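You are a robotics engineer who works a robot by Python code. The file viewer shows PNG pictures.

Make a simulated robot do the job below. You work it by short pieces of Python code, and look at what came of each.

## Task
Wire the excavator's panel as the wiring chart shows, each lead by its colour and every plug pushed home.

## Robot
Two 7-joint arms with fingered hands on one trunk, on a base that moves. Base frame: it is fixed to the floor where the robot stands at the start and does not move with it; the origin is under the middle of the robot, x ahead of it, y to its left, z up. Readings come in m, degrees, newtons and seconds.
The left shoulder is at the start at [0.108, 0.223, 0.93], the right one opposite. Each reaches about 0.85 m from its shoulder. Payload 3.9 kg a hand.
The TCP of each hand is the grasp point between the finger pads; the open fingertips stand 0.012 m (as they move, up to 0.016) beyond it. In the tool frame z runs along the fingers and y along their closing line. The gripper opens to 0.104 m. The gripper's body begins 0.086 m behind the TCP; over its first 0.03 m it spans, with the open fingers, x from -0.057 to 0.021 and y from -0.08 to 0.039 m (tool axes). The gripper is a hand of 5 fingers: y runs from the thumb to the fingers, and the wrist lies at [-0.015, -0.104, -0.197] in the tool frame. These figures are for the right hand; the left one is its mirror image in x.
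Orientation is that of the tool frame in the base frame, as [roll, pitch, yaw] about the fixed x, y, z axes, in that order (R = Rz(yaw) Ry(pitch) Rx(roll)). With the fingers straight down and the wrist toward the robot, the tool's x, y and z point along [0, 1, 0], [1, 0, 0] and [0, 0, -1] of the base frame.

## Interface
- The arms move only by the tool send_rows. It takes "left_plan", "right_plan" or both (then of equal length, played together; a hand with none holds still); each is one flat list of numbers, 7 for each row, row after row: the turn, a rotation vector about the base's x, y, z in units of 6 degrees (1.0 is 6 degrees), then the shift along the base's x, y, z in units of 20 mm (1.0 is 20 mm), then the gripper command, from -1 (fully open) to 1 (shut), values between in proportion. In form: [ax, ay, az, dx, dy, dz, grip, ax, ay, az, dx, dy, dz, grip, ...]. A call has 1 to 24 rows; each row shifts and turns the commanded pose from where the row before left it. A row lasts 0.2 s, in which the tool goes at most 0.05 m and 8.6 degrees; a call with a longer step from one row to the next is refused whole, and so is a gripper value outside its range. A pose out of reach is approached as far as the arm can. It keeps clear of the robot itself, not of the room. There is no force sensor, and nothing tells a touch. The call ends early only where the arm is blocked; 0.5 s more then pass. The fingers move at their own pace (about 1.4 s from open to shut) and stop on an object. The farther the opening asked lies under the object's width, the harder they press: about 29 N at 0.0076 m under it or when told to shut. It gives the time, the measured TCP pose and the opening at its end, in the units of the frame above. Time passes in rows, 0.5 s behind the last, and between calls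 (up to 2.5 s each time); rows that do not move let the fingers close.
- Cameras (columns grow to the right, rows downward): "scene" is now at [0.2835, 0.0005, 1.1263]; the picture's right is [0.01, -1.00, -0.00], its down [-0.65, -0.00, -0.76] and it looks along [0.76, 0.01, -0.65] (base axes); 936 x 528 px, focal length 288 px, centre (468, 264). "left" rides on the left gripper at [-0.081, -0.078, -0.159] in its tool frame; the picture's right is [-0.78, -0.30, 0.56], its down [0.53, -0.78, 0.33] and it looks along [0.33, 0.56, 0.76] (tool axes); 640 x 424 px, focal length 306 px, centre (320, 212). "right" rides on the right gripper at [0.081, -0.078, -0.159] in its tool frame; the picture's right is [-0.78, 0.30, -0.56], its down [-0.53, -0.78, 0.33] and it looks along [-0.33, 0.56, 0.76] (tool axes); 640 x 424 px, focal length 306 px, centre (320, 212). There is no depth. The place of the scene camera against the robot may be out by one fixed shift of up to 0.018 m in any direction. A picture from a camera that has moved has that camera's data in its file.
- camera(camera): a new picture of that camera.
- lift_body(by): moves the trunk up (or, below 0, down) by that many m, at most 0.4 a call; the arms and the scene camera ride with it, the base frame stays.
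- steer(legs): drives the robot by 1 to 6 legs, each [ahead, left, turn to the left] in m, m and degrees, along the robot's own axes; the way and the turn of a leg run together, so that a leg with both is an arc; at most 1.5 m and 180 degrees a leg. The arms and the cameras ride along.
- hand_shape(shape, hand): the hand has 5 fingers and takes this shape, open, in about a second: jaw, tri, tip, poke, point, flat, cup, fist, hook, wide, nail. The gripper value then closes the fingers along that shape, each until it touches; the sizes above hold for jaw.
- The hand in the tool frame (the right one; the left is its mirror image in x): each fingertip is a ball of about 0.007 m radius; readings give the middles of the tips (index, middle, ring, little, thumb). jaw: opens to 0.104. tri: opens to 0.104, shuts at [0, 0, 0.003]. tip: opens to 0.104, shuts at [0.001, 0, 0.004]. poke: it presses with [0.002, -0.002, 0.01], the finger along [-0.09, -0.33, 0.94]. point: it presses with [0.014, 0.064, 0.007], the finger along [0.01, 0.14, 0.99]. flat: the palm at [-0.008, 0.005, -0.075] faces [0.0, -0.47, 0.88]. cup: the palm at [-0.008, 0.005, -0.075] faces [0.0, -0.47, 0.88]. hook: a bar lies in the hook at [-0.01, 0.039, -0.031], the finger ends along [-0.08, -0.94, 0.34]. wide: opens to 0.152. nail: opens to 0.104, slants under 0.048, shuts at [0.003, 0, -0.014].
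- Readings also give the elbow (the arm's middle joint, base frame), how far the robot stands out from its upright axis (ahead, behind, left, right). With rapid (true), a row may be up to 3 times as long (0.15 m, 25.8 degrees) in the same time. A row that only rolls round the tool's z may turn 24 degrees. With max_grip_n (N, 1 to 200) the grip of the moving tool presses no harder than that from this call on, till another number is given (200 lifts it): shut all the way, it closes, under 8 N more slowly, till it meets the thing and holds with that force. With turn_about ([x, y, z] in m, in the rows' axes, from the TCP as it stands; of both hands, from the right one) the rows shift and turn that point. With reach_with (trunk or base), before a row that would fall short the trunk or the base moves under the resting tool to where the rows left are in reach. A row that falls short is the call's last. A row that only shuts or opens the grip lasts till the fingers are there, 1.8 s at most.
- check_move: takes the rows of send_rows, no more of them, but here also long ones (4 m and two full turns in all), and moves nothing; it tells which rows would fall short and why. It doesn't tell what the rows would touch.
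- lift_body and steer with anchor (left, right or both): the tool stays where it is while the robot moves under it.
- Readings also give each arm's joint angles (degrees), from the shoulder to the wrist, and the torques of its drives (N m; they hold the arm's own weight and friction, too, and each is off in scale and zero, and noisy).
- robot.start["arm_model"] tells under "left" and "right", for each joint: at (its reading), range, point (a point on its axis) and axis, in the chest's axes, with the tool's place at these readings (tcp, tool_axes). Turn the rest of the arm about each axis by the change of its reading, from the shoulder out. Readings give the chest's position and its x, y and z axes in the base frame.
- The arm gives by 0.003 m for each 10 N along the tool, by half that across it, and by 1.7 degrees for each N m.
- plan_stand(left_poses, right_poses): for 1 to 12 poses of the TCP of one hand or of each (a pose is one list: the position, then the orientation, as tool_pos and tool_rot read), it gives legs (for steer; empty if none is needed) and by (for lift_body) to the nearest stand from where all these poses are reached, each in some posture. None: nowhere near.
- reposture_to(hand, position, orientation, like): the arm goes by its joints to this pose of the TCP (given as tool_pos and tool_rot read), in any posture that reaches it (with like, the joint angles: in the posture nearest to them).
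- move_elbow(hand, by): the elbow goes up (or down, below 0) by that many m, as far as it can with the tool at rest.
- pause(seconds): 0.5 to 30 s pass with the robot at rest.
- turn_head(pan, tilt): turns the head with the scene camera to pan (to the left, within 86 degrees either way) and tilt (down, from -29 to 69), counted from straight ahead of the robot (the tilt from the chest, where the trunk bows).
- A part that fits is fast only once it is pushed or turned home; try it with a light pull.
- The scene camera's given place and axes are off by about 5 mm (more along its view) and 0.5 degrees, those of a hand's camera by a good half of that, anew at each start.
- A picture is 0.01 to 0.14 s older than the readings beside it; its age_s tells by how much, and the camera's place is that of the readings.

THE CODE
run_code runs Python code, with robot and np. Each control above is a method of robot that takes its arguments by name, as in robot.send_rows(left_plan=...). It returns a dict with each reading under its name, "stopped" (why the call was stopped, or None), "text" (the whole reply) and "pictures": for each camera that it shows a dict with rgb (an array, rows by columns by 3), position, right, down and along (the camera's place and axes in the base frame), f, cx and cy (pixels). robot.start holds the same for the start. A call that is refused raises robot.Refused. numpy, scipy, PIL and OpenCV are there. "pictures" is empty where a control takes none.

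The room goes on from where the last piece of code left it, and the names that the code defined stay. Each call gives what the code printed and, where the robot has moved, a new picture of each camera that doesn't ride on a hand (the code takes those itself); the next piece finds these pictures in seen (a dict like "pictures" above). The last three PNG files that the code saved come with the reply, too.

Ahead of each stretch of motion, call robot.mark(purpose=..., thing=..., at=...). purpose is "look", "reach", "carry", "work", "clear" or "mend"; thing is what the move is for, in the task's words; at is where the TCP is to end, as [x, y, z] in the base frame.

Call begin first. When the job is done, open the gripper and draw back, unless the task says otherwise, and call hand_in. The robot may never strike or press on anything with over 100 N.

Request:
begin()

```text
The code runs in /workdir/runs/start0.
t: 0.0
left_tool_pos: [0.5791, 0.1718, 1.1264]
left_tool_rot: [-179.9, -0.1, 90.0]
left_opening: 0.1039
left_shape: jaw
left_fingertips: [[-0.0059, 0.0589, 0.0043], [0.0111, 0.0591, 0.0039], [0.0286, 0.0605, -0.0002], [0.0428, 0.0573, -0.0187], [0.0, -0.059, 0.0024]]
left_joint angles: [139.8, 25.2, -56.8, 70.5, 72.1, -115.4, 39.3]
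left_joint torques: [13.65, -0.5, 3.29, -0.74, -0.48, 0.67, 0.0]
left_elbow: [0.3679, 0.3451, 1.0876]
right_tool_pos: [0.4531, -0.221, 1.1698]
right_tool_rot: [-179.9, 0.0, 90.0]
right_opening: 0.1038
right_shape: jaw
right_fingertips: [[0.0062, 0.0587, 0.0032], [-0.011, 0.0587, 0.004], [-0.0281, 0.059, 0.0004], [-0.0426, 0.0571, -0.0192], [0.0004, -0.0587, 0.0013]]
right_joint angles: [162.6, 40.0, -75.5, 82.8, 99.6, -115.3, 46.5]
right_joint torques: [9.2, -3.98, 4.0, -2.74, -0.53, 0.55, 0.0]
right_elbow: [0.2634, -0.418, 1.1395]
trunk travel left (down, up): [-0.075, 0.316]
robot x, y, heading: [-0.003, -0.0012, -0.1]
stands out: [0.656, 0.452, 0.427, 0.494]
chest position: [0.0718, -0.0003, 0.9429]
chest axes: [[0.9374, 0.0001, -0.3482], [0.0, 1.0, 0.0004], [0.3482, -0.0003, 0.9374]]
head pan, tilt: [0.5, 19.9]
at 0 s; pictures: scene
```

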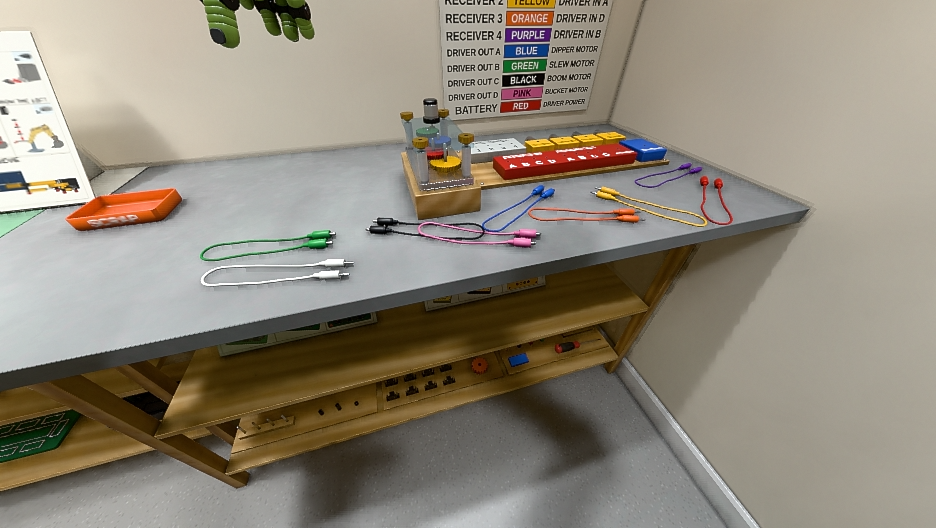

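```python
import json
print(robot.start.keys())
for k,v in robot.start.items():
    if k not in ('pictures','text'): print(k, v)
from PIL import Image
p=robot.start['pictures']['scene']
print({k:v for k,v in p.items() if k!='rgb'})
im=Image.fromarray(p['rgb']); im.crop((340,0,800,280)).resize((1840,1120),Image.LANCZOS).save('s0.png')
for c in ('left','right'):
    r=robot.camera(camera=c)
    q=r['pictures'][c]
    print({k:v for k,v in q.items() if k!='rgb'})
    Image.fromarray(q['rgb']).resize((1280,848),Image.LANCZOS).save(c+'0.png')
print([m for m in dir(robot) if not m.startswith('_')])
```

```text
dict_keys(['stopped', 'text', 't', 'left_tool_pos', 'left_tool_rot', 'left_opening', 'left_shape', 'left_fingertips', 'left_joint angles', 'left_joint torques', 'left_elbow', 'right_tool_pos', 'right_tool_rot', 'right_opening', 'right_shape', 'right_fingertips', 'right_joint angles', 'right_joint torques', 'right_elbow', 'trunk travel left (down, up)', 'robot x, y, heading', 'stands out', 'chest position', 'chest axes', 'head pan, tilt', 'pictures', 'arm_model'])
stopped None
t 0.0
left_tool_pos [0.5791, 0.1718, 1.1264]
left_tool_rot [-179.9, -0.1, 90.0]
left_opening 0.1039
left_shape jaw
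left_fingertips [[-0.0059, 0.0589, 0.0043], [0.0111, 0.0591, 0.0039], [0.0286, 0.0605, -0.0002], [0.0428, 0.0573, -0.0187], [0.0, -0.059, 0.0024]]
left_joint angles [139.8, 25.2, -56.8, 70.5, 72.1, -115.4, 39.3]
left_joint torques [13.65, -0.5, 3.29, -0.74, -0.48, 0.67, 0.0]
left_elbow [0.3679, 0.3451, 1.0876]
right_tool_pos [0.4531, -0.221, 1.1698]
right_tool_rot [-179.9, 0.0, 90.0]
right_opening 0.1038
right_shape jaw
right_fingertips [[0.0062, 0.0587, 0.0032], [-0.011, 0.0587, 0.004], [-0.0281, 0.059, 0.0004], [-0.0426, 0.0571, -0.0192], [0.0004, -0.0587, 0.0013]]
right_joint angles [162.6, 40.0, -75.5, 82.8, 99.6, -115.3, 46.5]
right_joint torques [9.2, -3.98, 4.0, -2.74, -0.53, 0.55, 0.0]
right_elbow [0.2634, -0.418, 1.1395]
trunk travel left (down, up) [-0.075, 0.316]
robot x, y, heading [-0.003, -0.0012, -0.1]
stands out [0.656, 0.452, 0.427, 0.494]
chest position [0.0718, -0.0003, 0.9429]
chest axes [[0.9374, 0.0001, -0.3482], [0.0, 1.0, 0.0004], [0.3482, -0.0003, 0.9374]]
head pan, tilt [0.5, 19.9]
arm_model {'left': {'at': [139.84, 25.16, -56.81, 70.47, 72.15, -115.39, 39.27], 'range': [[-66.0, 170.0], [-23.0, 147.0], [-147.0, 147.0], [2.0, 144.0], [-164.0, 164.0], [-115.0, 115.0], [-172.0, 172.0]], 'point': [[0.037, 0.1539, -0.0001], [0.0371, 0.2234, -0.0002], [0.0942, 0.2652, 0.068], [0.2238, 0.3476, 0.2395], [0.2374, 0.3053, 0.3278], [0.2404, 0.1878, 0.4965], [0.2868, 0.1878, 0.4669]], 'axis': [[-0.0001, -1.0, 0.0003], [-0.7662, 0.0003, 0.6426], [-0.5817, -0.4253, -0.6934], [0.7907, -0.4957, -0.3593], [-0.0145, 0.5715, -0.8205], [-0.3402, -0.7744, -0.5334], [-0.8432, 0.0001, 0.5376]], 'slides': [False, False, False, False, False, False, False], 'tcp': [0.4073, 0.1728, 0.3482], 'tool_axes': [[-0.0002, 1.0, -0.0004], [0.9368, 0.0003, 0.3498], [0.3498, -0.0003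, -0.9368]]}, 'right': {'at': [162.65, 39.98, -75.51, 82.83, 99.57, -115.34, 46.52], 'range': [[-66.0, 170.0], [-23.0, 147.0], [-147.0, 147.0], [2.0, 144.0], [-164.0, 164.0], [-115.0, 115.0], [-172.0, 172.0]], 'point': [[0.037, -0.1532, 0.0], [0.037, -0.2227, 0.0], [0.0592, -0.2859, 0.0719], [0.11, -0.4183, 0.2532], [0.1121, -0.3694, 0.3391], [0.1066, -0.2345, 0.4942], [0.153, -0.2345, 0.4646]], 'axis': [[-0.0001, -1.0, 0.0003], [0.9554, -0.0002, -0.2954], [0.2263, -0.6423, 0.7323], [-0.9725, -0.1916, 0.1324], [-0.0266, 0.6561, 0.7542], [0.3899, -0.6879, 0.6122], [0.8433, -0.0003, -0.5374]], 'slides': [False, False, False, False, False, False, False], 'tcp': [0.2735, -0.2196, 0.3459], 'tool_axes': [[0.0001, 1.0, -0.0004], [0.9367, 0.0, 0.35], [0.35, -0.0004, -0.9367]]}}
{'position': array([2.8350e-01, 5.0000e-04, 1.1263e+00]), 'right': array([ 0.0077, -1.    , -0.0032]), 'down': array([-0.6463, -0.0025, -0.763 ]), 'along': array([ 0.763 ,  0.0079, -0.6463]), 'f': 288.0, 'cx': 468.0, 'cy': 264.0, 'age_s': 0.03}
{'position': array([0.5021, 0.0907, 1.2835]), 'right': array([-0.2968, -0.7759, -0.5567]), 'down': array([-0.7783,  0.5343, -0.3297]), 'along': array([ 0.5533,  0.3354, -0.7624]), 'f': 306.2, 'cx': 320.0, 'cy': 212.0, 'age_s': 0.03}
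{'position': array([ 0.3751, -0.1399,  1.3278]), 'right': array([ 0.2963, -0.7761,  0.5568]), 'down': array([-0.7778, -0.5343, -0.331 ]), 'along': array([ 0.5544, -0.3349, -0.7619]), 'f': 306.2, 'cx': 320.0, 'cy': 212.0, 'age_s': 0.031}
['Refused', 'start']
at 0 s; pictures: s0.png, left0.png, right0.png
```

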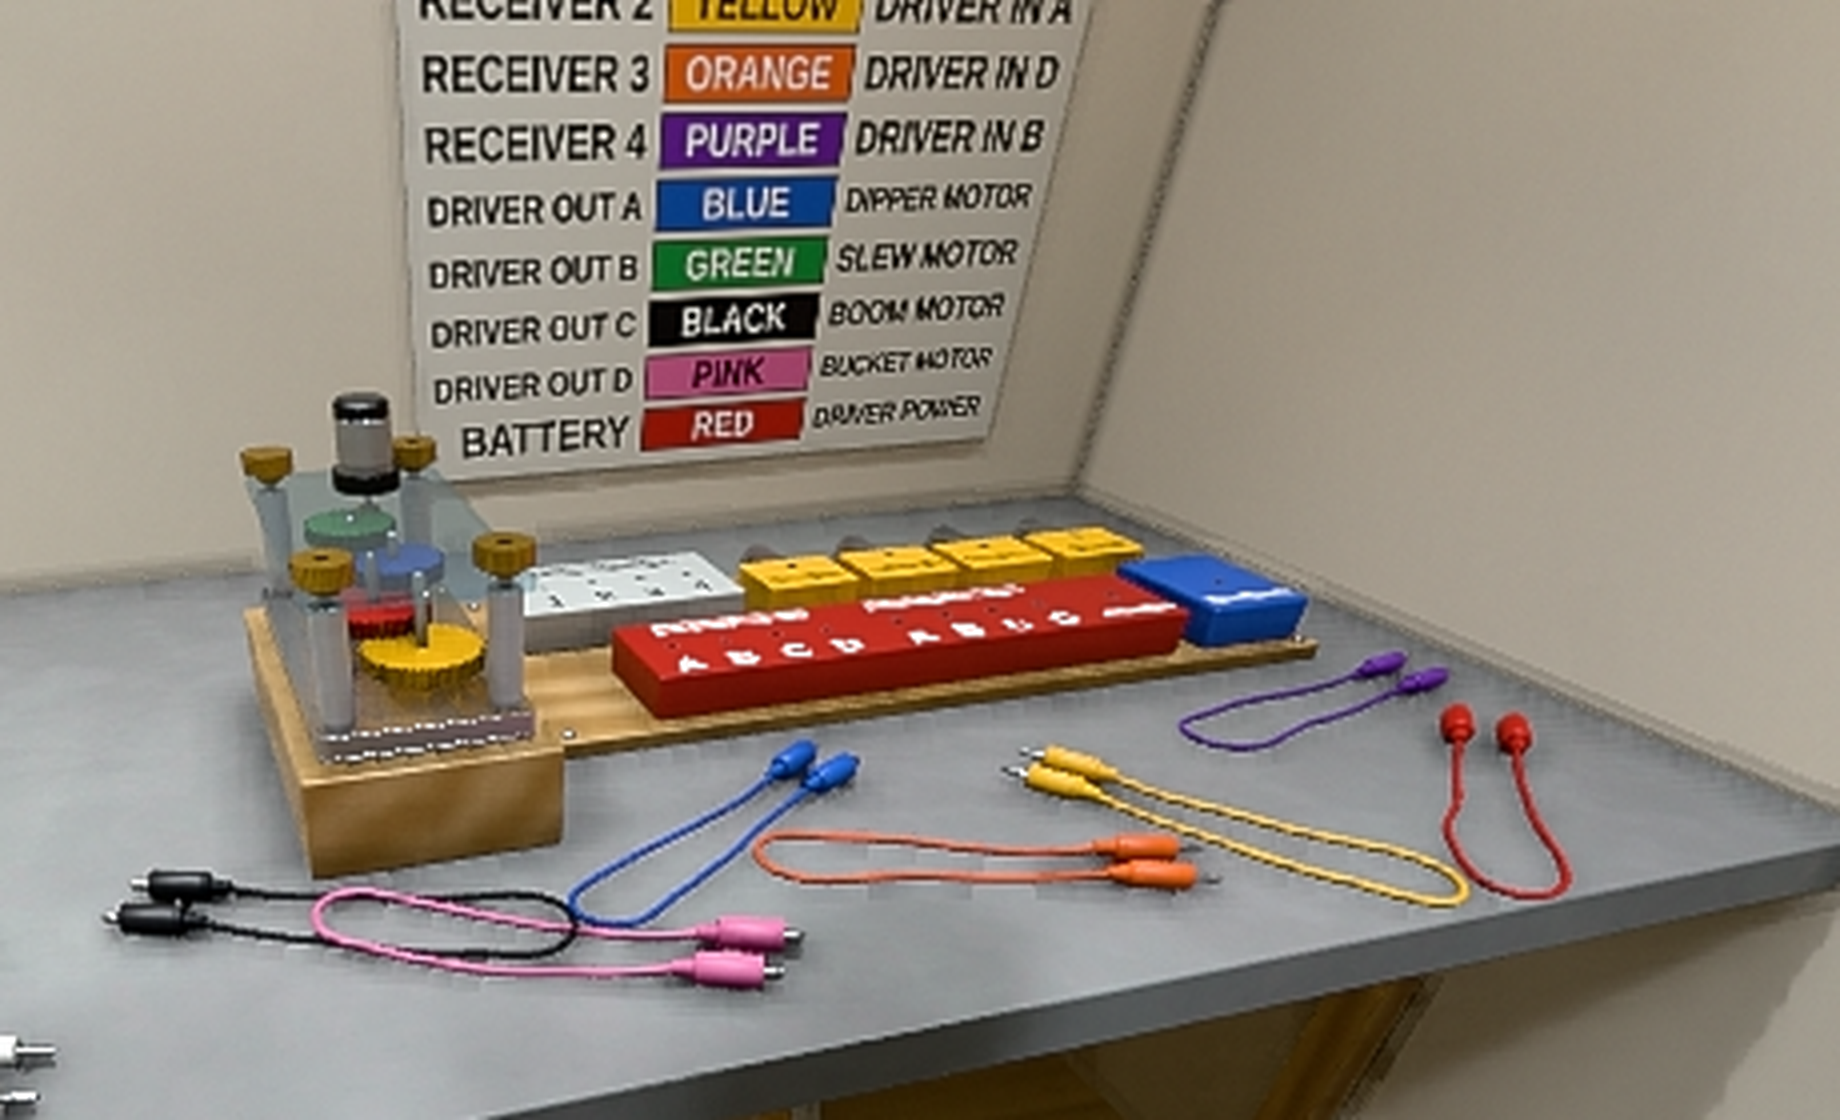

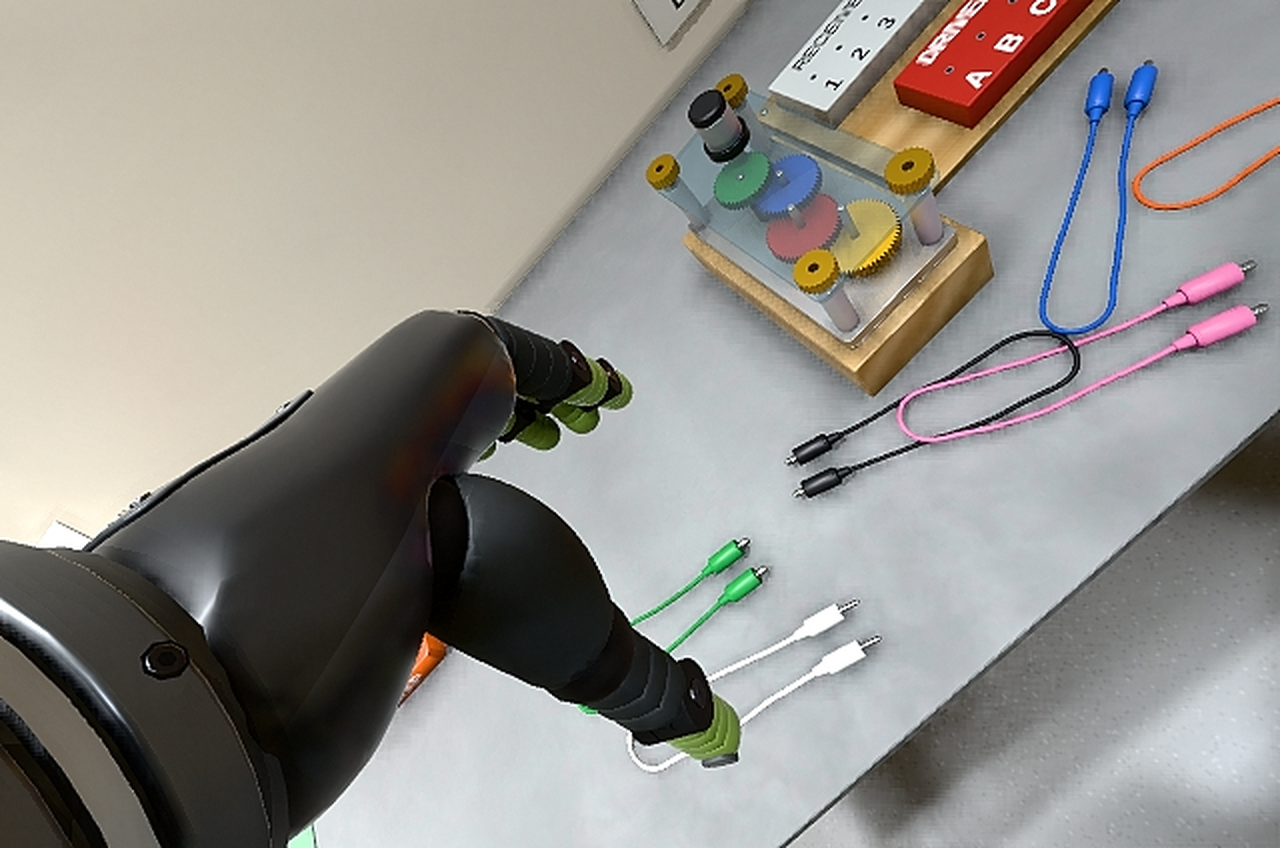

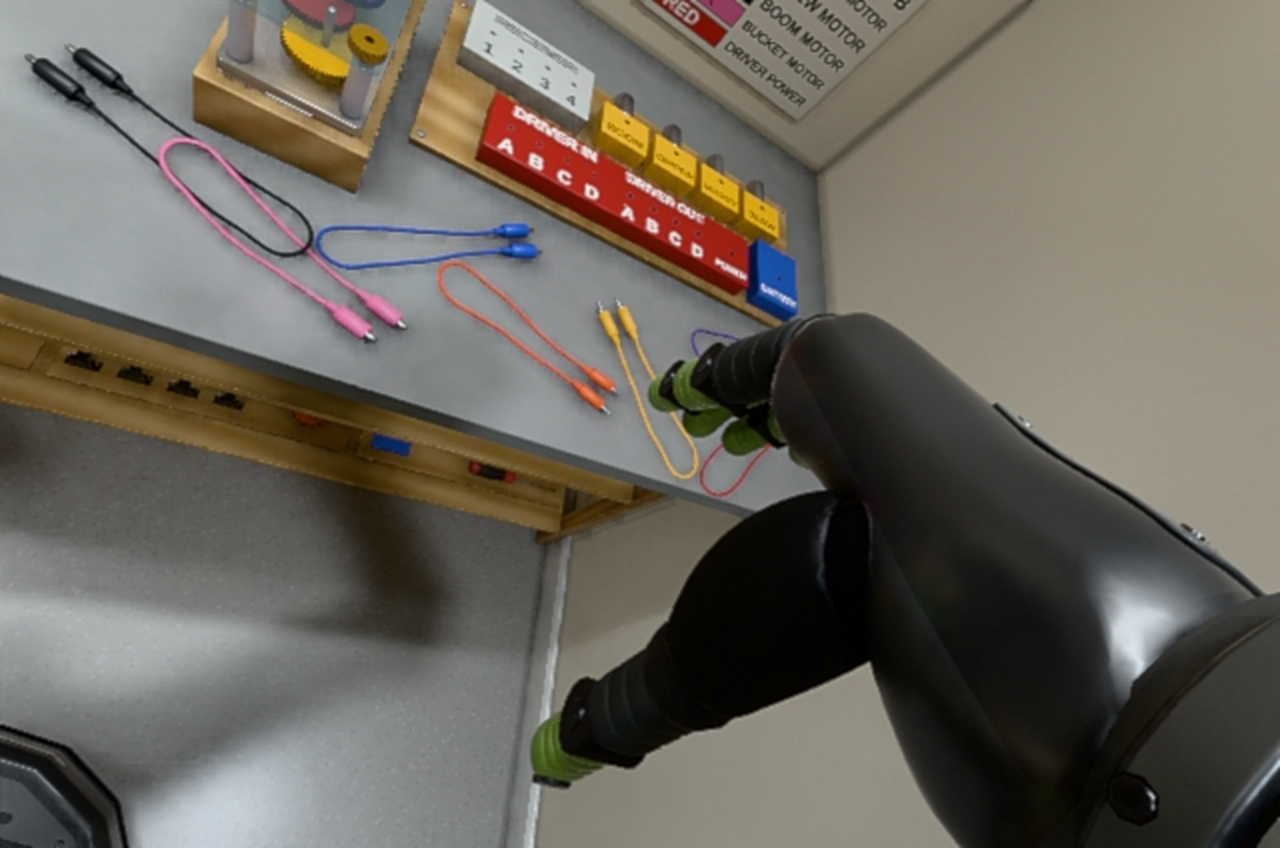

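```python
import numpy as np, cv2, pickle
from PIL import Image, ImageDraw
from scipy.spatial.transform import Rotation as Rot
PICS={}
PICS['s0']=robot.start['pictures']['scene']
PICS['l0']=robot.camera(camera='left')['pictures']['left']
PICS['r0']=robot.camera(camera='right')['pictures']['right']
def ray(p,u,v):
    d=np.array(p['along'])+np.array(p['right'])*(u-p['cx'])/p['f']+np.array(p['down'])*(v-p['cy'])/p['f']
    return np.array(p['position']),d/np.linalg.norm(d)
def onz(p,u,v,z):
    o,d=ray(p,u,v); return o+d*(z-o[2])/d[2]
def proj(p,X):
    d=np.array(X)-np.array(p['position'])
    z=d@np.array(p['along'])
    return np.stack([p['cx']+p['f']*(d@np.array(p['right']))/z,p['cy']+p['f']*(d@np.array(p['down']))/z],-1)
def tri(obs):
    A=np.zeros((3,3));b=np.zeros(3)
    for p,u,v in obs:
        o,d=ray(p,u,v);M=np.eye(3)-np.outer(d,d);A+=M;b+=M@o
    X=np.linalg.solve(A,b)
    return X,[np.round(proj(p,X)-[u,v],1) for p,u,v in obs]
def crop(p,box,s,name,grid=0):
    im=Image.fromarray(p['rgb']).crop(box); im=im.resize((int(im.width*s),int(im.height*s)),Image.BICUBIC)
    if grid:
        d=ImageDraw.Draw(im)
        for x in range((box[0]//grid+1)*grid,box[2],grid):
            d.line([((x-box[0])*s,0),((x-box[0])*s,8)],fill=(255,0,255)); d.text(((x-box[0])*s+2,8),str(x),fill=(255,0,255))
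        for y in range((box[1]//grid+1)*grid,box[3],grid):
            d.line([(0,(y-box[1])*s),(8,(y-box[1])*s)],fill=(255,0,255)); d.text((10,(y-box[1])*s-4),str(y),fill=(255,0,255))
    im.save(name); return im
robot.mark(purpose='look',thing='wiring chart',at=[0.4531,-0.221,1.1698])
r=robot.turn_head(pan=-12,tilt=-5)
print(r['text'])
p=robot.camera(camera='scene')['pictures']['scene']; PICS['s1']=p
print({k:v for k,v in p.items() if k!='rgb'})
crop(p,(300,30,700,400),4,'s1.png',20)
```

```text
t: 1.3
left_tool_pos: [0.5793, 0.1714, 1.1263]
left_tool_rot: [-179.9, -0.1, 90.0]
left_opening: 0.1039
left_shape: jaw
left_fingertips: [[-0.0059, 0.0589, 0.0043], [0.0111, 0.0591, 0.0039], [0.0286, 0.0605, -0.0002], [0.0428, 0.0573, -0.0187], [0.0, -0.059, 0.0024]]
left_joint angles: [139.9, 25.1, -56.8, 70.3, 72.1, -115.4, 39.2]
left_joint torques: [13.42, -0.67, 3.31, -1.12, -0.46, 0.67, 0.0]
left_elbow: [0.3679, 0.3451, 1.0876]
right_tool_pos: [0.4534, -0.2215, 1.1697]
right_tool_rot: [-179.9, 0.0, 90.0]
right_opening: 0.1038
right_shape: jaw
right_fingertips: [[0.0062, 0.0587, 0.0032], [-0.011, 0.0587, 0.004], [-0.0281, 0.059, 0.0004], [-0.0426, 0.0571, -0.0192], [0.0004, -0.0587, 0.0013]]
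right_joint angles: [162.6, 40.0, -75.5, 82.8, 99.6, -115.4, 46.4]
right_joint torques: [9.12, -4.07, 3.92, -2.7, -0.53, 0.54, 0.0]
right_elbow: [0.2634, -0.418, 1.1395]
trunk travel left (down, up): [-0.075, 0.316]
robot x, y, heading: [-0.003, -0.0012, -0.1]
stands out: [0.656, 0.452, 0.427, 0.494]
chest position: [0.0718, -0.0003, 0.9429]
chest axes: [[0.9374, 0.0001, -0.3482], [0.0, 1.0, 0.0004], [0.3482, -0.0003, 0.9374]]
head pan, tilt: [-12.0, -5.0]
{'position': array([ 0.2942, -0.0232,  1.1746]), 'right': array([-0.1956, -0.978 ,  0.0723]), 'down': array([-0.2671, -0.0178, -0.9635]), 'along': array([ 0.9436, -0.2077, -0.2578]), 'f': 288.0, 'cx': 468.0, 'cy': 264.0, 'age_s': 0.052}
at 1 s; pictures: scene, s1.png
```

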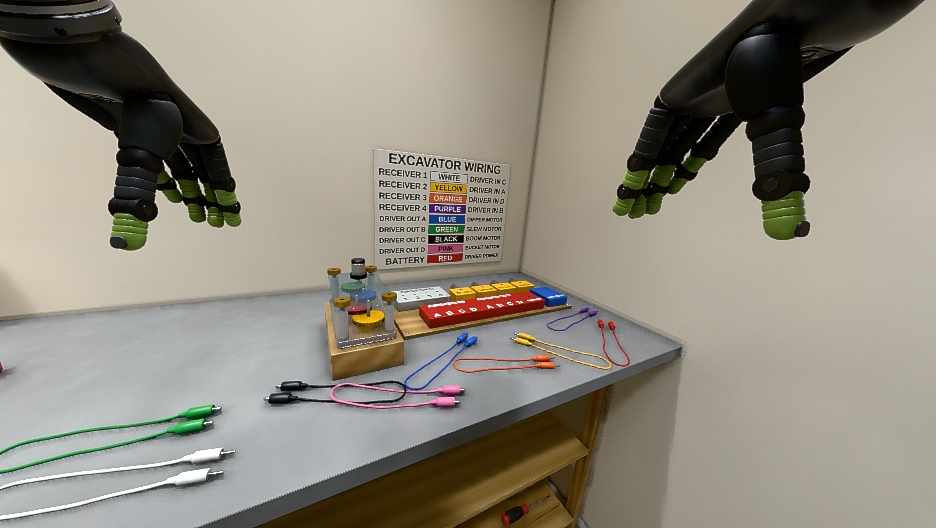

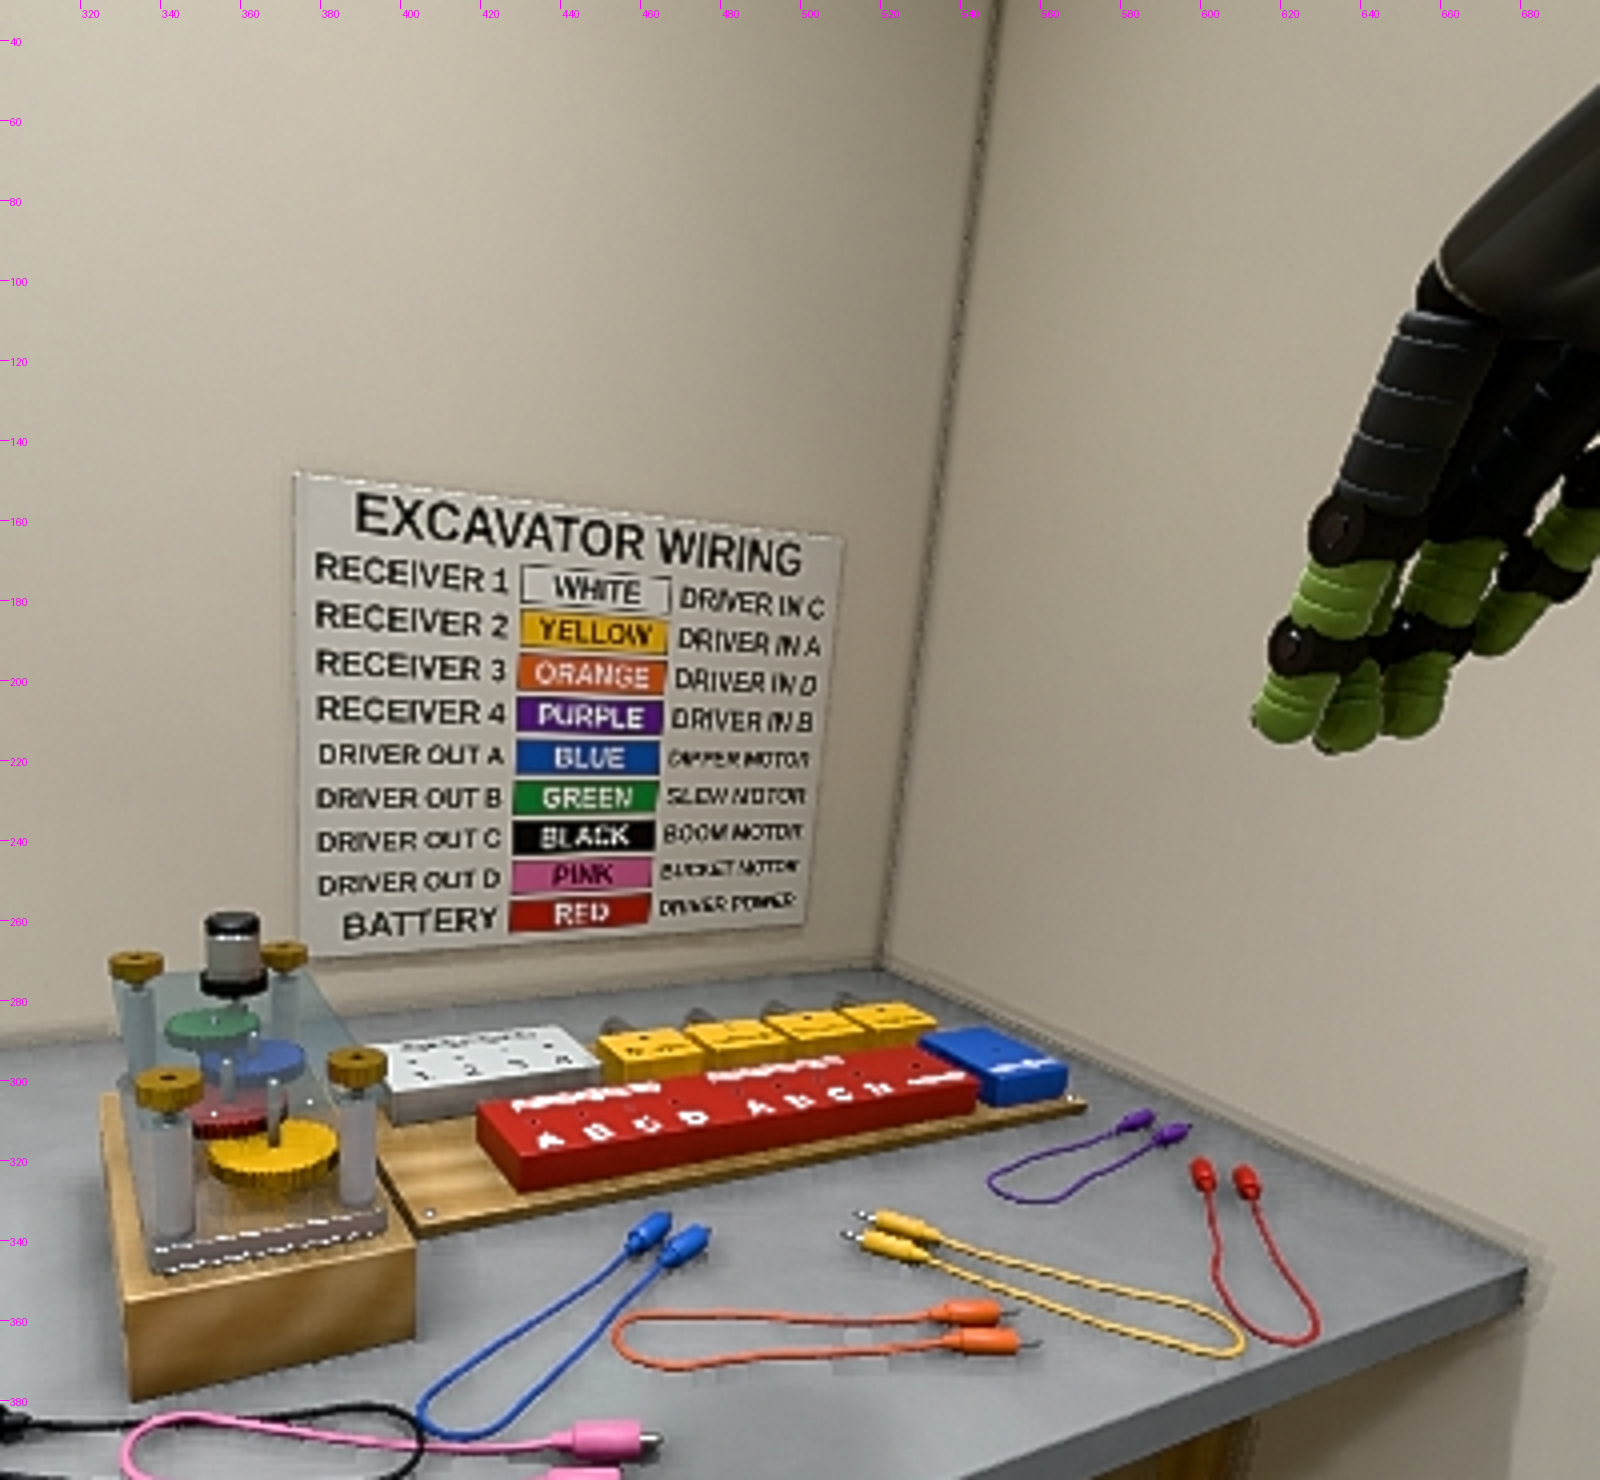

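```python
crop(PICS['l0'],(380,0,640,260),6,'a.png',10)
crop(PICS['r0'],(0,0,420,230),4,'b.png',10)
crop(PICS['s0'],(290,130,570,290),6,'c.png',10)
```

```text
at 1 s; pictures: a.png, b.png, c.png
```

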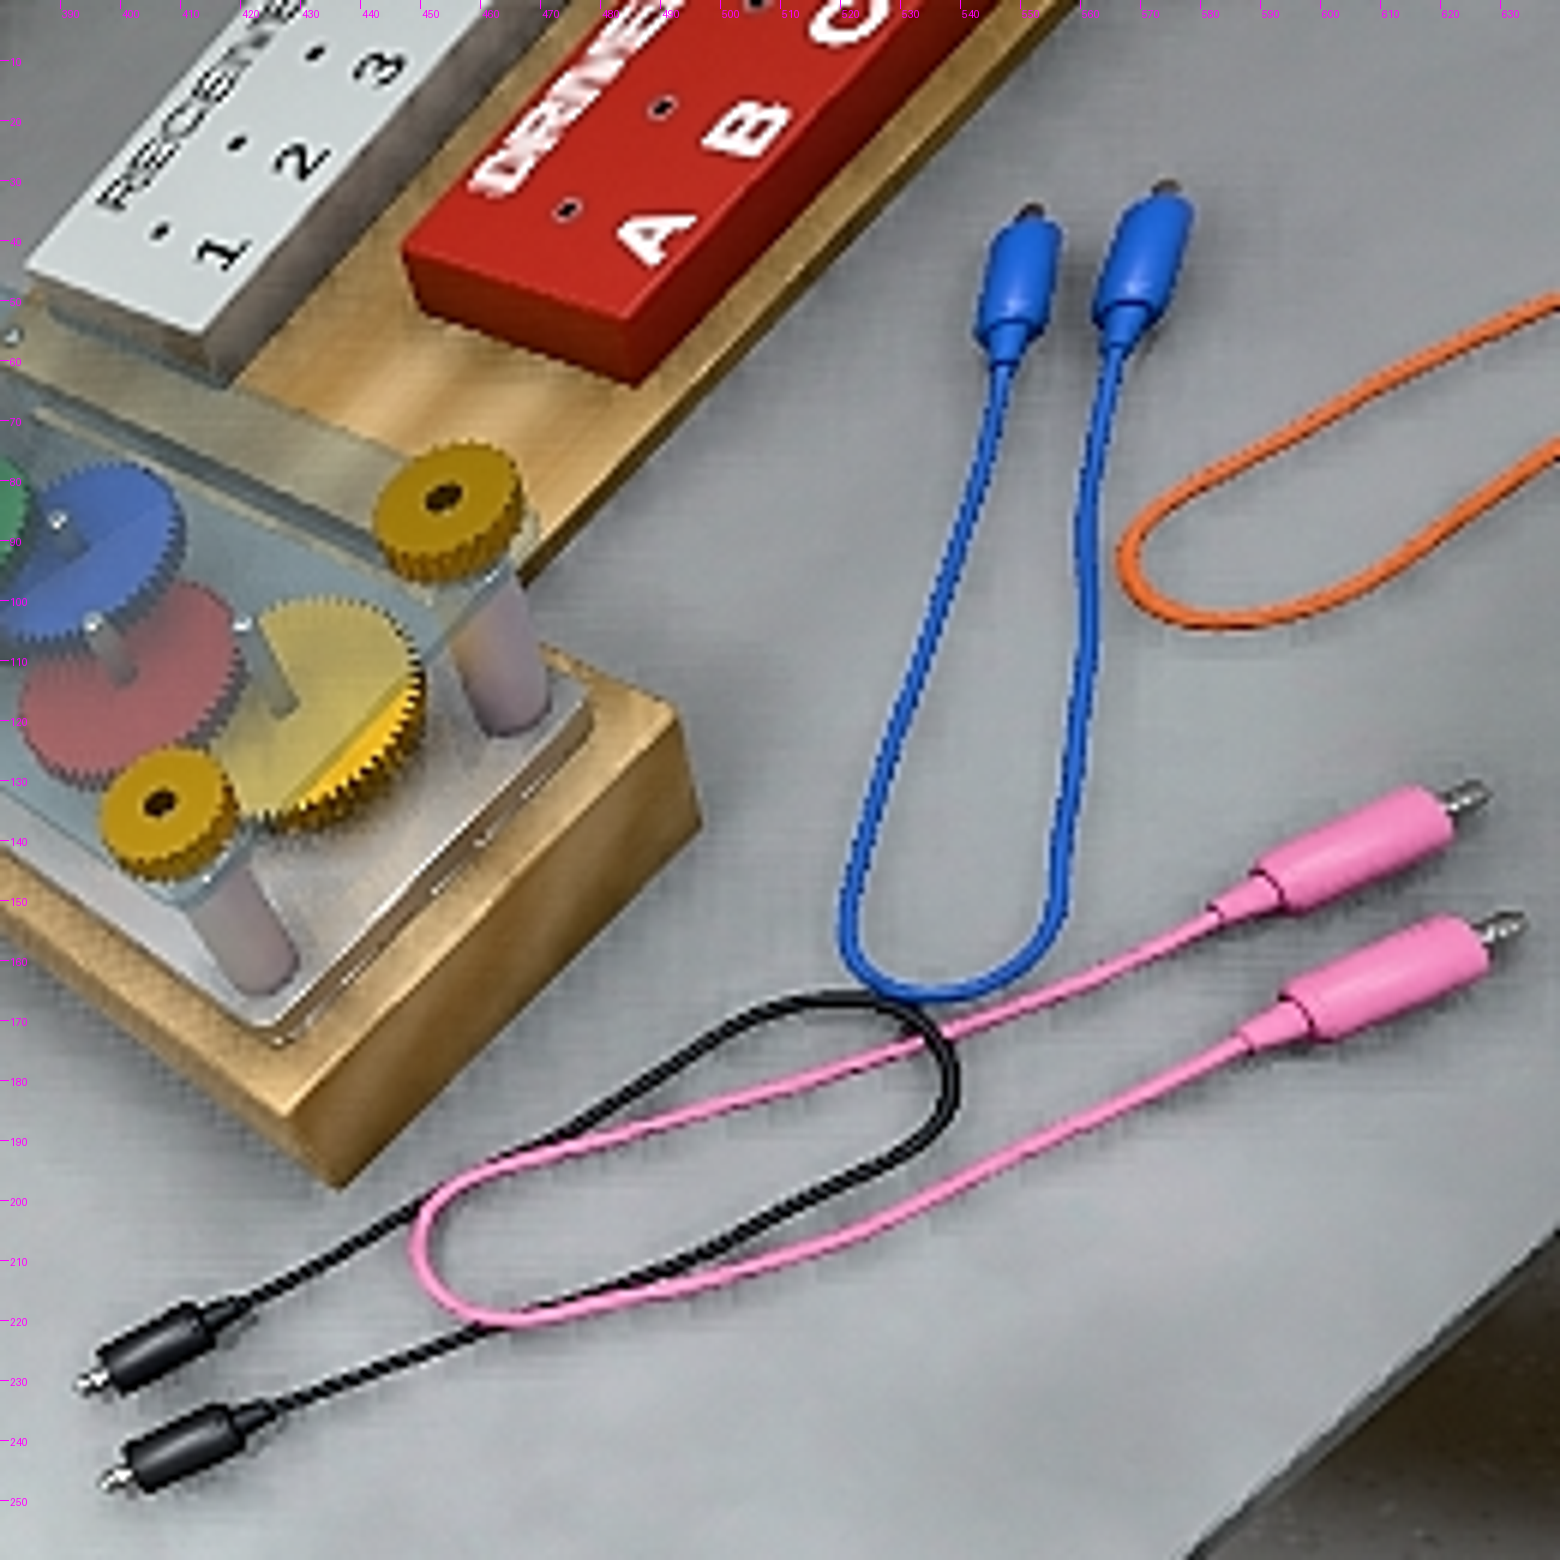

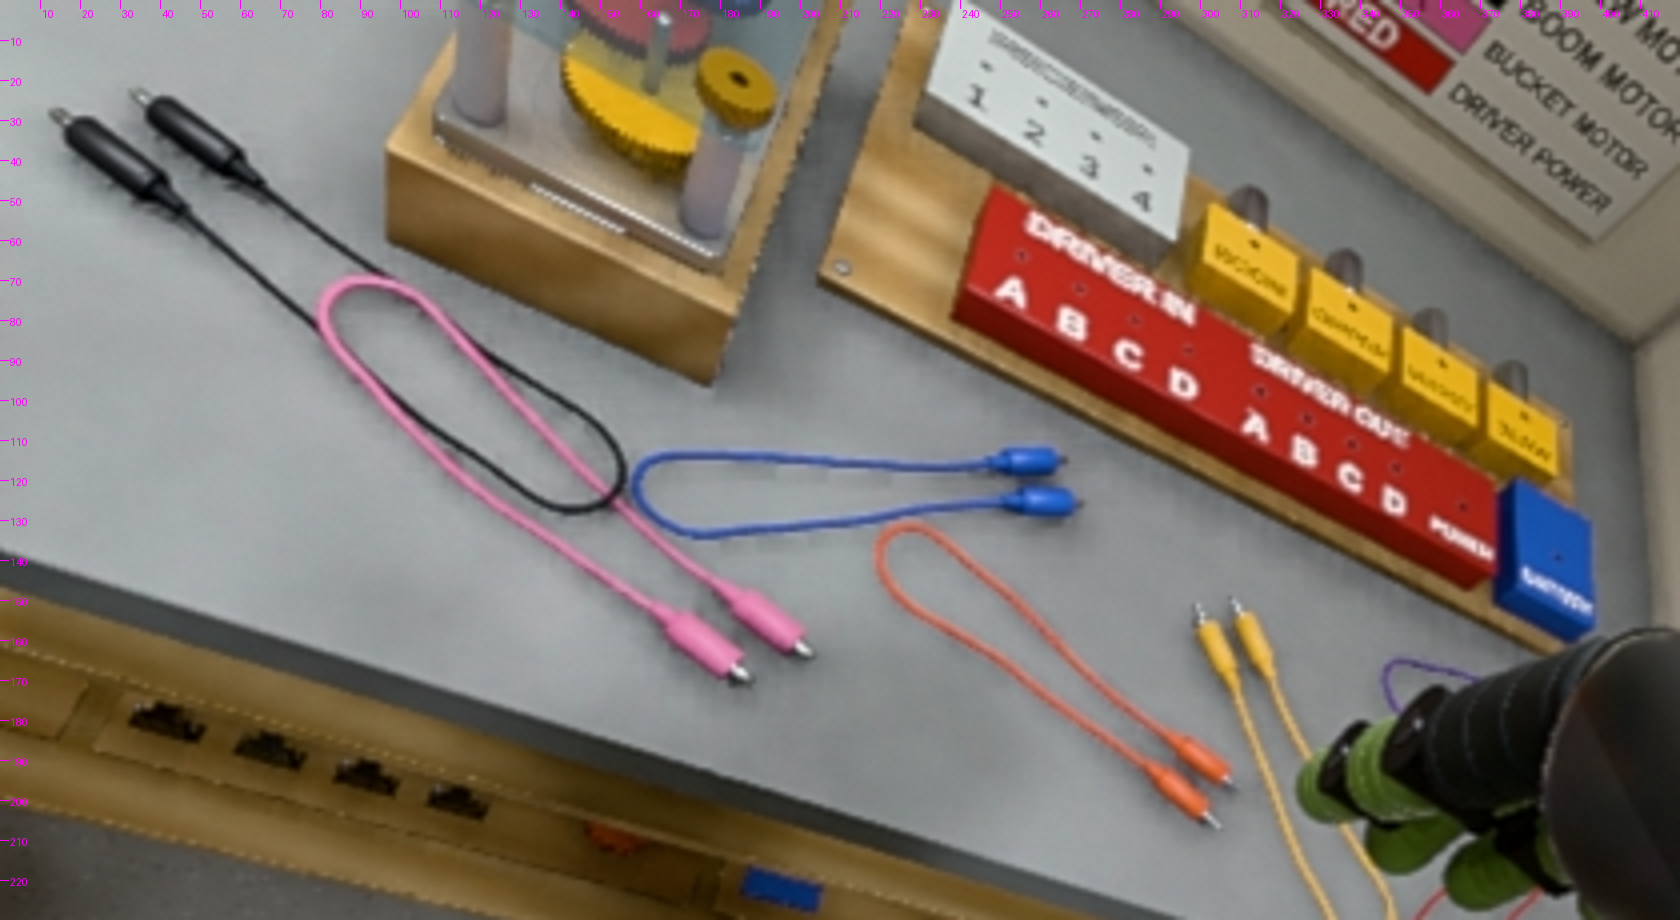

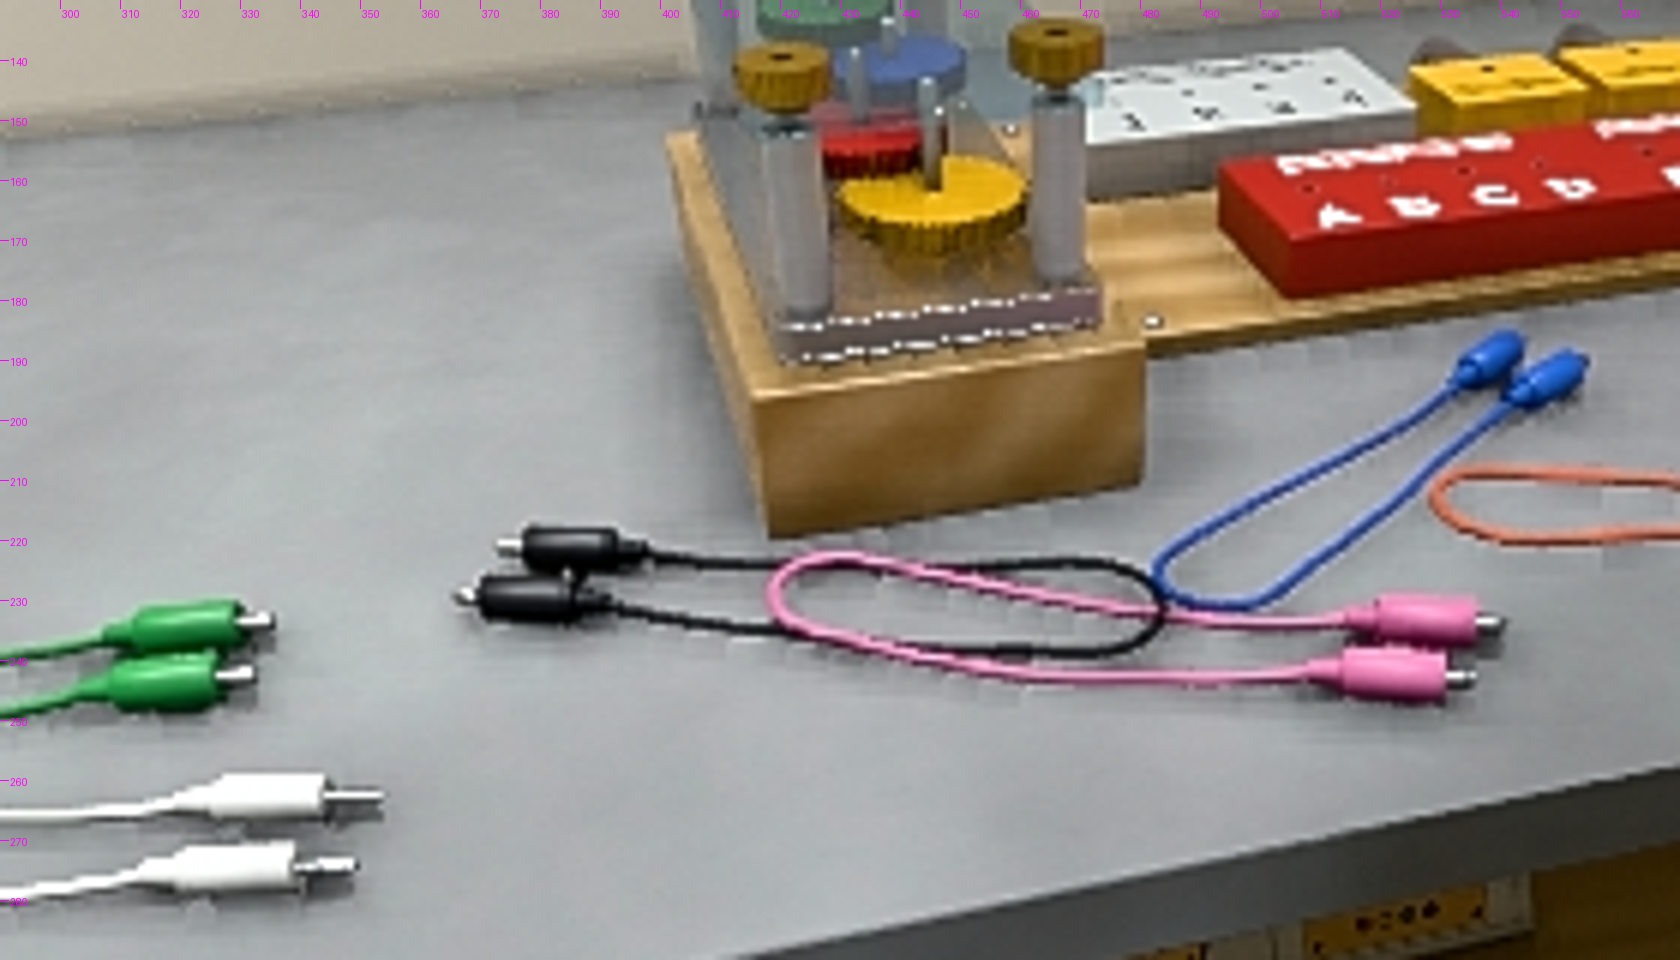

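```python
np.set_printoptions(precision=4,suppress=True,linewidth=150)
L=lambda x,y:(PICS['l0'],380+x/6,y/6)
Rr=lambda x,y:(PICS['r0'],x/4,y/4)
S=lambda x,y:(PICS['s0'],290+x/6,130+y/6)
pts={'R1':[L(162,232),Rr(986,66)],'R2':[L(237,143),Rr(1042,101)],'R3':[L(316,53),Rr(1096,136)],
'IA':[L(568,210),Rr(1021,255)],'IB':[L(661,107),Rr(1079,288)],
'k1':[L(155,1345),Rr(195,135)],'k2':[L(183,1448),Rr(115,158)],'p1':[L(1355,848),Rr(762,620)],'p2':[L(1385,975),Rr(705,645)],
'b1':[L(1018,280),Rr(1033,462)],'b2':[L(1143,258),Rr(1045,502)],
'gearcorner_bot':[L(703,825),Rr(712,386)],'gearcorner_bot2':[L(340,1190),Rr(388,240)],'knob':[L(443,497),Rr(738,78)],
'p1tip':[L(1490,790),Rr(815,655)],'p1face':[L(1440,812),Rr(792,642)],'p1back':[L(1272,885),Rr(733,600)],'p1boot':[L(1215,915),Rr(715,585)],}
for k,o in pts.items():
    X,e=tri(o); print(k,X,e,'scene',(proj(PICS['s0'],X)-[290,130])*6)
```

```text
R1 [ 1.0084 -0.0141  0.8804] [array([-0.8, -2.5]), array([-1.5,  1.5])] scene [1118.8     122.2453]
R2 [ 1.0182 -0.0448  0.8802] [array([-0.8, -2.5]), array([-1.5,  1.5])] scene [1192.2488  114.7435]
R3 [ 1.028  -0.0762  0.8792] [array([-0.8, -2.7]), array([-1.5,  1.5])] scene [1265.6658  108.9337]
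IA [ 0.9116 -0.0845  0.8789] [array([-0.6, -2.3]), array([-1.3,  1.1])] scene [1313.3731  216.7556]
IB [ 0.9214 -0.1157  0.8781] [array([-0.6, -2.4]), array([-1.3,  1.1])] scene [1393.9178  208.6359]
k1 [0.7038 0.154  0.8575] [array([-0.1, -0.6]), array([-0.6,  0.2])] scene [547.027  570.5591]
k2 [0.6769 0.1603 0.8571] [array([-0.1, -0.6]), array([-0.7,  0.2])] scene [501.2466 624.9027]
p1 [ 0.6656 -0.0926  0.8529] [array([-0.1, -0.6]), array([-0.4,  0.2])] scene [1426.1737  663.1999]
p2 [ 0.6427 -0.0812  0.8493] [array([-0.2, -1.1]), array([-0.7,  0.4])] scene [1393.8452  725.5261]
b1 [ 0.8342 -0.1452  0.8456] [array([-0.4, -2.3]), array([-1.3,  1. ])] scene [1502.1738  397.2602]
b2 [ 0.8162 -0.1609  0.8477] [array([-0.3, -1.8]), array([-0.9,  0.7])] scene [1559.2061  416.3097]
gearcorner_bot [ 0.7546 -0.0171  0.845 ] [array([-0.4, -2.1]), array([-1.5,  0.9])] scene [1138.5639  517.1946]
gearcorner_bot2 [0.7192 0.0972 0.8486] [array([-0.2, -1.3]), array([-1.2,  0.5])] scene [756.403  568.1627]
knob [0.7679 0.0096 0.9804] [array([-0.5, -2. ]), array([-1.2,  1. ])] scene [1049.8086   52.426 ]
p1tip [ 0.6653 -0.1163  0.8499] [array([-0.3, -2.1]), array([-1.3,  0.8])] scene [1512.2698  672.8771]
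p1face [ 0.6643 -0.1066  0.8523] [array([-0.2, -1.1]), array([-0.7,  0.4])] scene [1478.5625  667.7956]
p1back [ 0.6675 -0.0792  0.8512] [array([-0. , -0.3]), array([-0.2,  0.1])] scene [1375.196   663.9996]
p1boot [ 0.6693 -0.07    0.8492] [array([-0.1, -0.8]), array([-0.5,  0.3])] scene [1339.679   665.9551]
at 1 s; pictures: none, as the robot has not moved
```

```python
import os
print(os.cpu_count())
s0=PICS['s0']
zb=0.846
for n,(u,v) in {'edgeL':(0,375),'edgeM':(468,275),'edgeR':(809,208),'backR':(610,122),'backL':(110,167)}.items():
    print(n,onz(s0,u,v,zb))
for n,(u,v) in {'legL':(243,486),'legR':(612,372),'skirt1':(625,372),'skirt2':(745,527)}.items():
    print(n,onz(s0,u,v,0))
def ortho(p,z,x0,x1,y0,y1,res=0.001):
    xs=np.arange(x1,x0,-res); ys=np.arange(y1,y0,-res)
    X,Y=np.meshgrid(xs,ys,indexing='ij')
    P=np.stack([X,Y,np.full_like(X,z)],-1)
    uv=proj(p,P).astype(np.float32)-0.5
    return cv2.remap(p['rgb'],uv[...,0],uv[...,1],cv2.INTER_CUBIC)
o=ortho(s0,zb+0.005,0.35,1.35,-0.9,0.6)
im=Image.fromarray(o);d=ImageDraw.Draw(im)
for x in np.arange(0.4,1.35,0.1): d.line([(0,(1.35-x)*1000),(1500,(1.35-x)*1000)],fill=(255,255,0)); d.text((2,(1.35-x)*1000),'%.1f'%x,fill=(255,0,255))
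for y in np.arange(-0.8,0.6,0.1): d.line([((0.6-y)*1000,0),((0.6-y)*1000,1000)],fill=(255,255,0)); d.text(((0.6-y)*1000,2),'%.1f'%y,fill=(255,0,255))
im.save('a.png')
```

```text
2
edgeL [0.4338 0.4896 0.846 ]
edgeM [0.5899 0.0037 0.846 ]
edgeR [ 0.7851 -0.6563  0.846 ]
backR [ 1.4034 -0.4988  0.846 ]
backL [0.9899 0.9111 0.846 ]
legL [0.5201 0.7202 0.    ]
legR [ 0.916 -0.594  0.   ]
skirt1 [ 0.9163 -0.6484  0.    ]
skirt2 [ 0.4343 -0.7995  0.    ]
at 1 s; pictures: a.png
```

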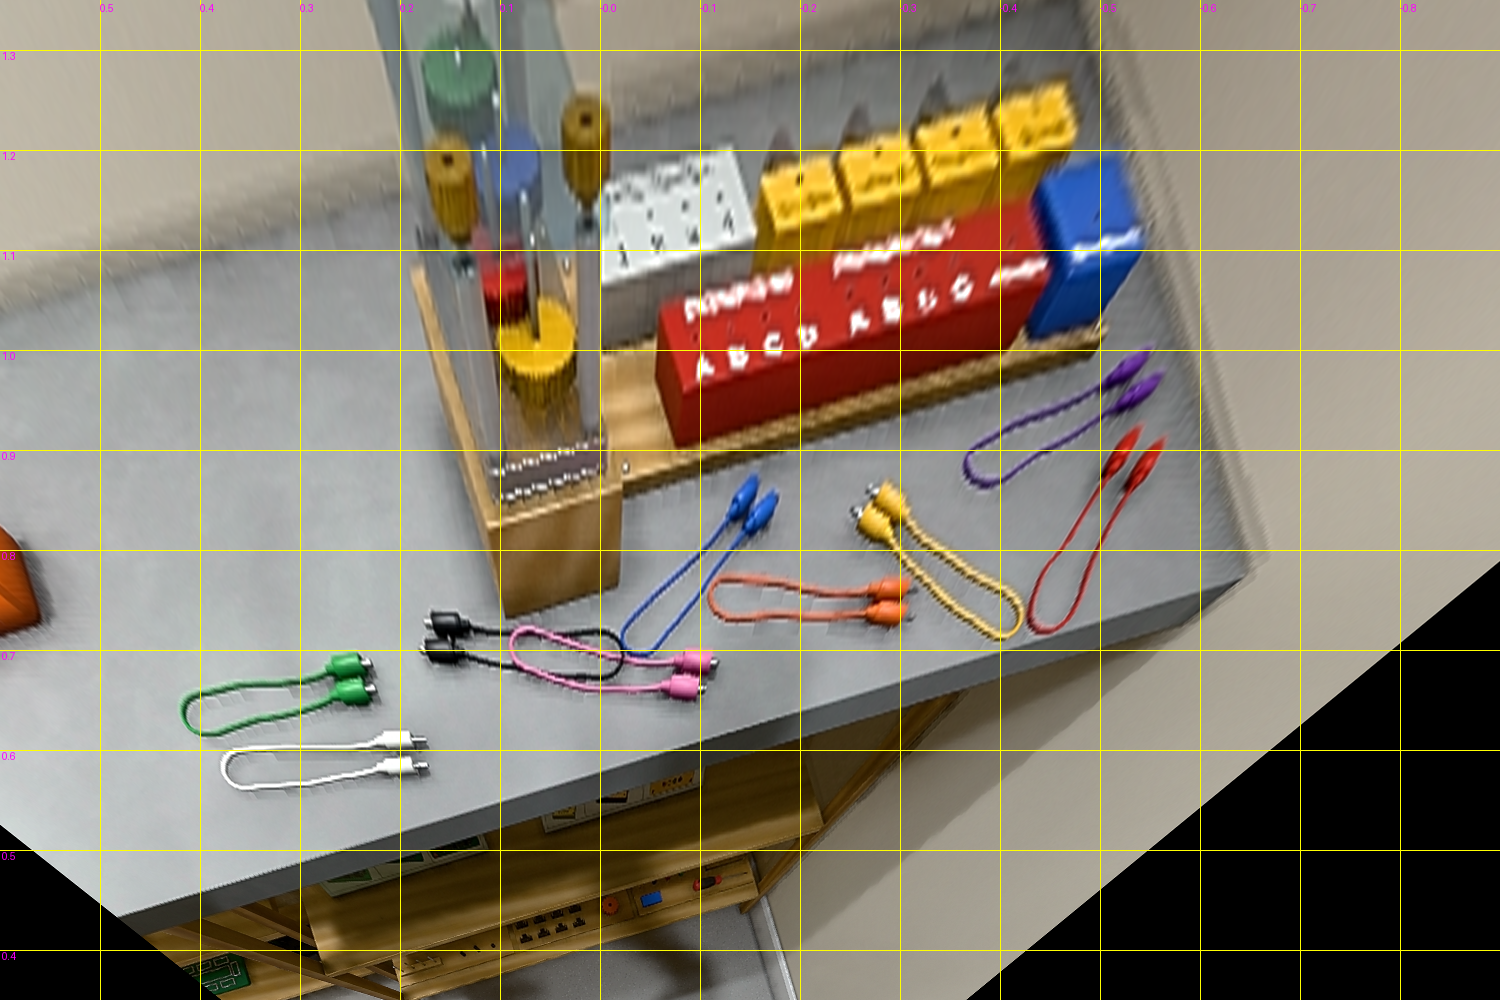

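```python
robot.mark(purpose='reach',thing='white lead',at=[0.60,0.20,0.853])
r=robot.hand_shape(shape='tip',hand='left')
r=robot.hand_shape(shape='tip',hand='right')
print(r['text'])
for c in ('scene','left','right'):
    PICS[c[0]+'2']=robot.camera(camera=c)['pictures'][c]
crop(PICS['s2'],(0,0,936,300),2,'a.png')
crop(PICS['l2'],(0,0,640,424),2,'b.png')
crop(PICS['r2'],(0,0,640,424),2,'c.png')
```

```text
t: 3.1
left_tool_pos: [0.5793, 0.1714, 1.1263]
left_tool_rot: [-179.9, -0.1, 90.0]
left_opening: 0.1039
left_shape: tip
left_fingertips: [[-0.001, 0.0579, 0.0022], [0.0103, -0.0028, -0.0467], [0.0254, -0.0069, -0.0553], [0.0358, -0.0077, -0.0614], [0.0005, -0.0606, 0.0024]]
left_joint angles: [139.8, 25.1, -56.8, 70.3, 72.1, -115.4, 39.2]
left_joint torques: [13.46, -0.3, 3.33, -1.12, -0.48, 0.64, 0.0]
left_elbow: [0.3679, 0.3451, 1.0876]
right_tool_pos: [0.4533, -0.2215, 1.1698]
right_tool_rot: [-179.9, 0.0, 90.0]
right_opening: 0.1027
right_shape: tip
right_fingertips: [[0.0011, 0.0571, 0.0032], [-0.0091, -0.003, -0.046], [-0.025, -0.0072, -0.051], [-0.0365, -0.0096, -0.0551], [0.0004, -0.0587, 0.0013]]
right_joint angles: [162.6, 40.0, -75.5, 82.8, 99.6, -115.4, 46.5]
right_joint torques: [9.28, -4.3, 3.88, -2.75, -0.54, 0.53, -0.04]
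right_elbow: [0.2634, -0.418, 1.1395]
trunk travel left (down, up): [-0.075, 0.316]
robot x, y, heading: [-0.003, -0.0012, -0.1]
stands out: [0.647, 0.452, 0.427, 0.494]
chest position: [0.0718, -0.0003, 0.9429]
chest axes: [[0.9374, 0.0001, -0.3481], [0.0, 1.0, 0.0004], [0.3481, -0.0003, 0.9374]]
head pan, tilt: [-12.0, -5.0]
at 3 s; pictures: scene, a.png, b.png, c.png
```

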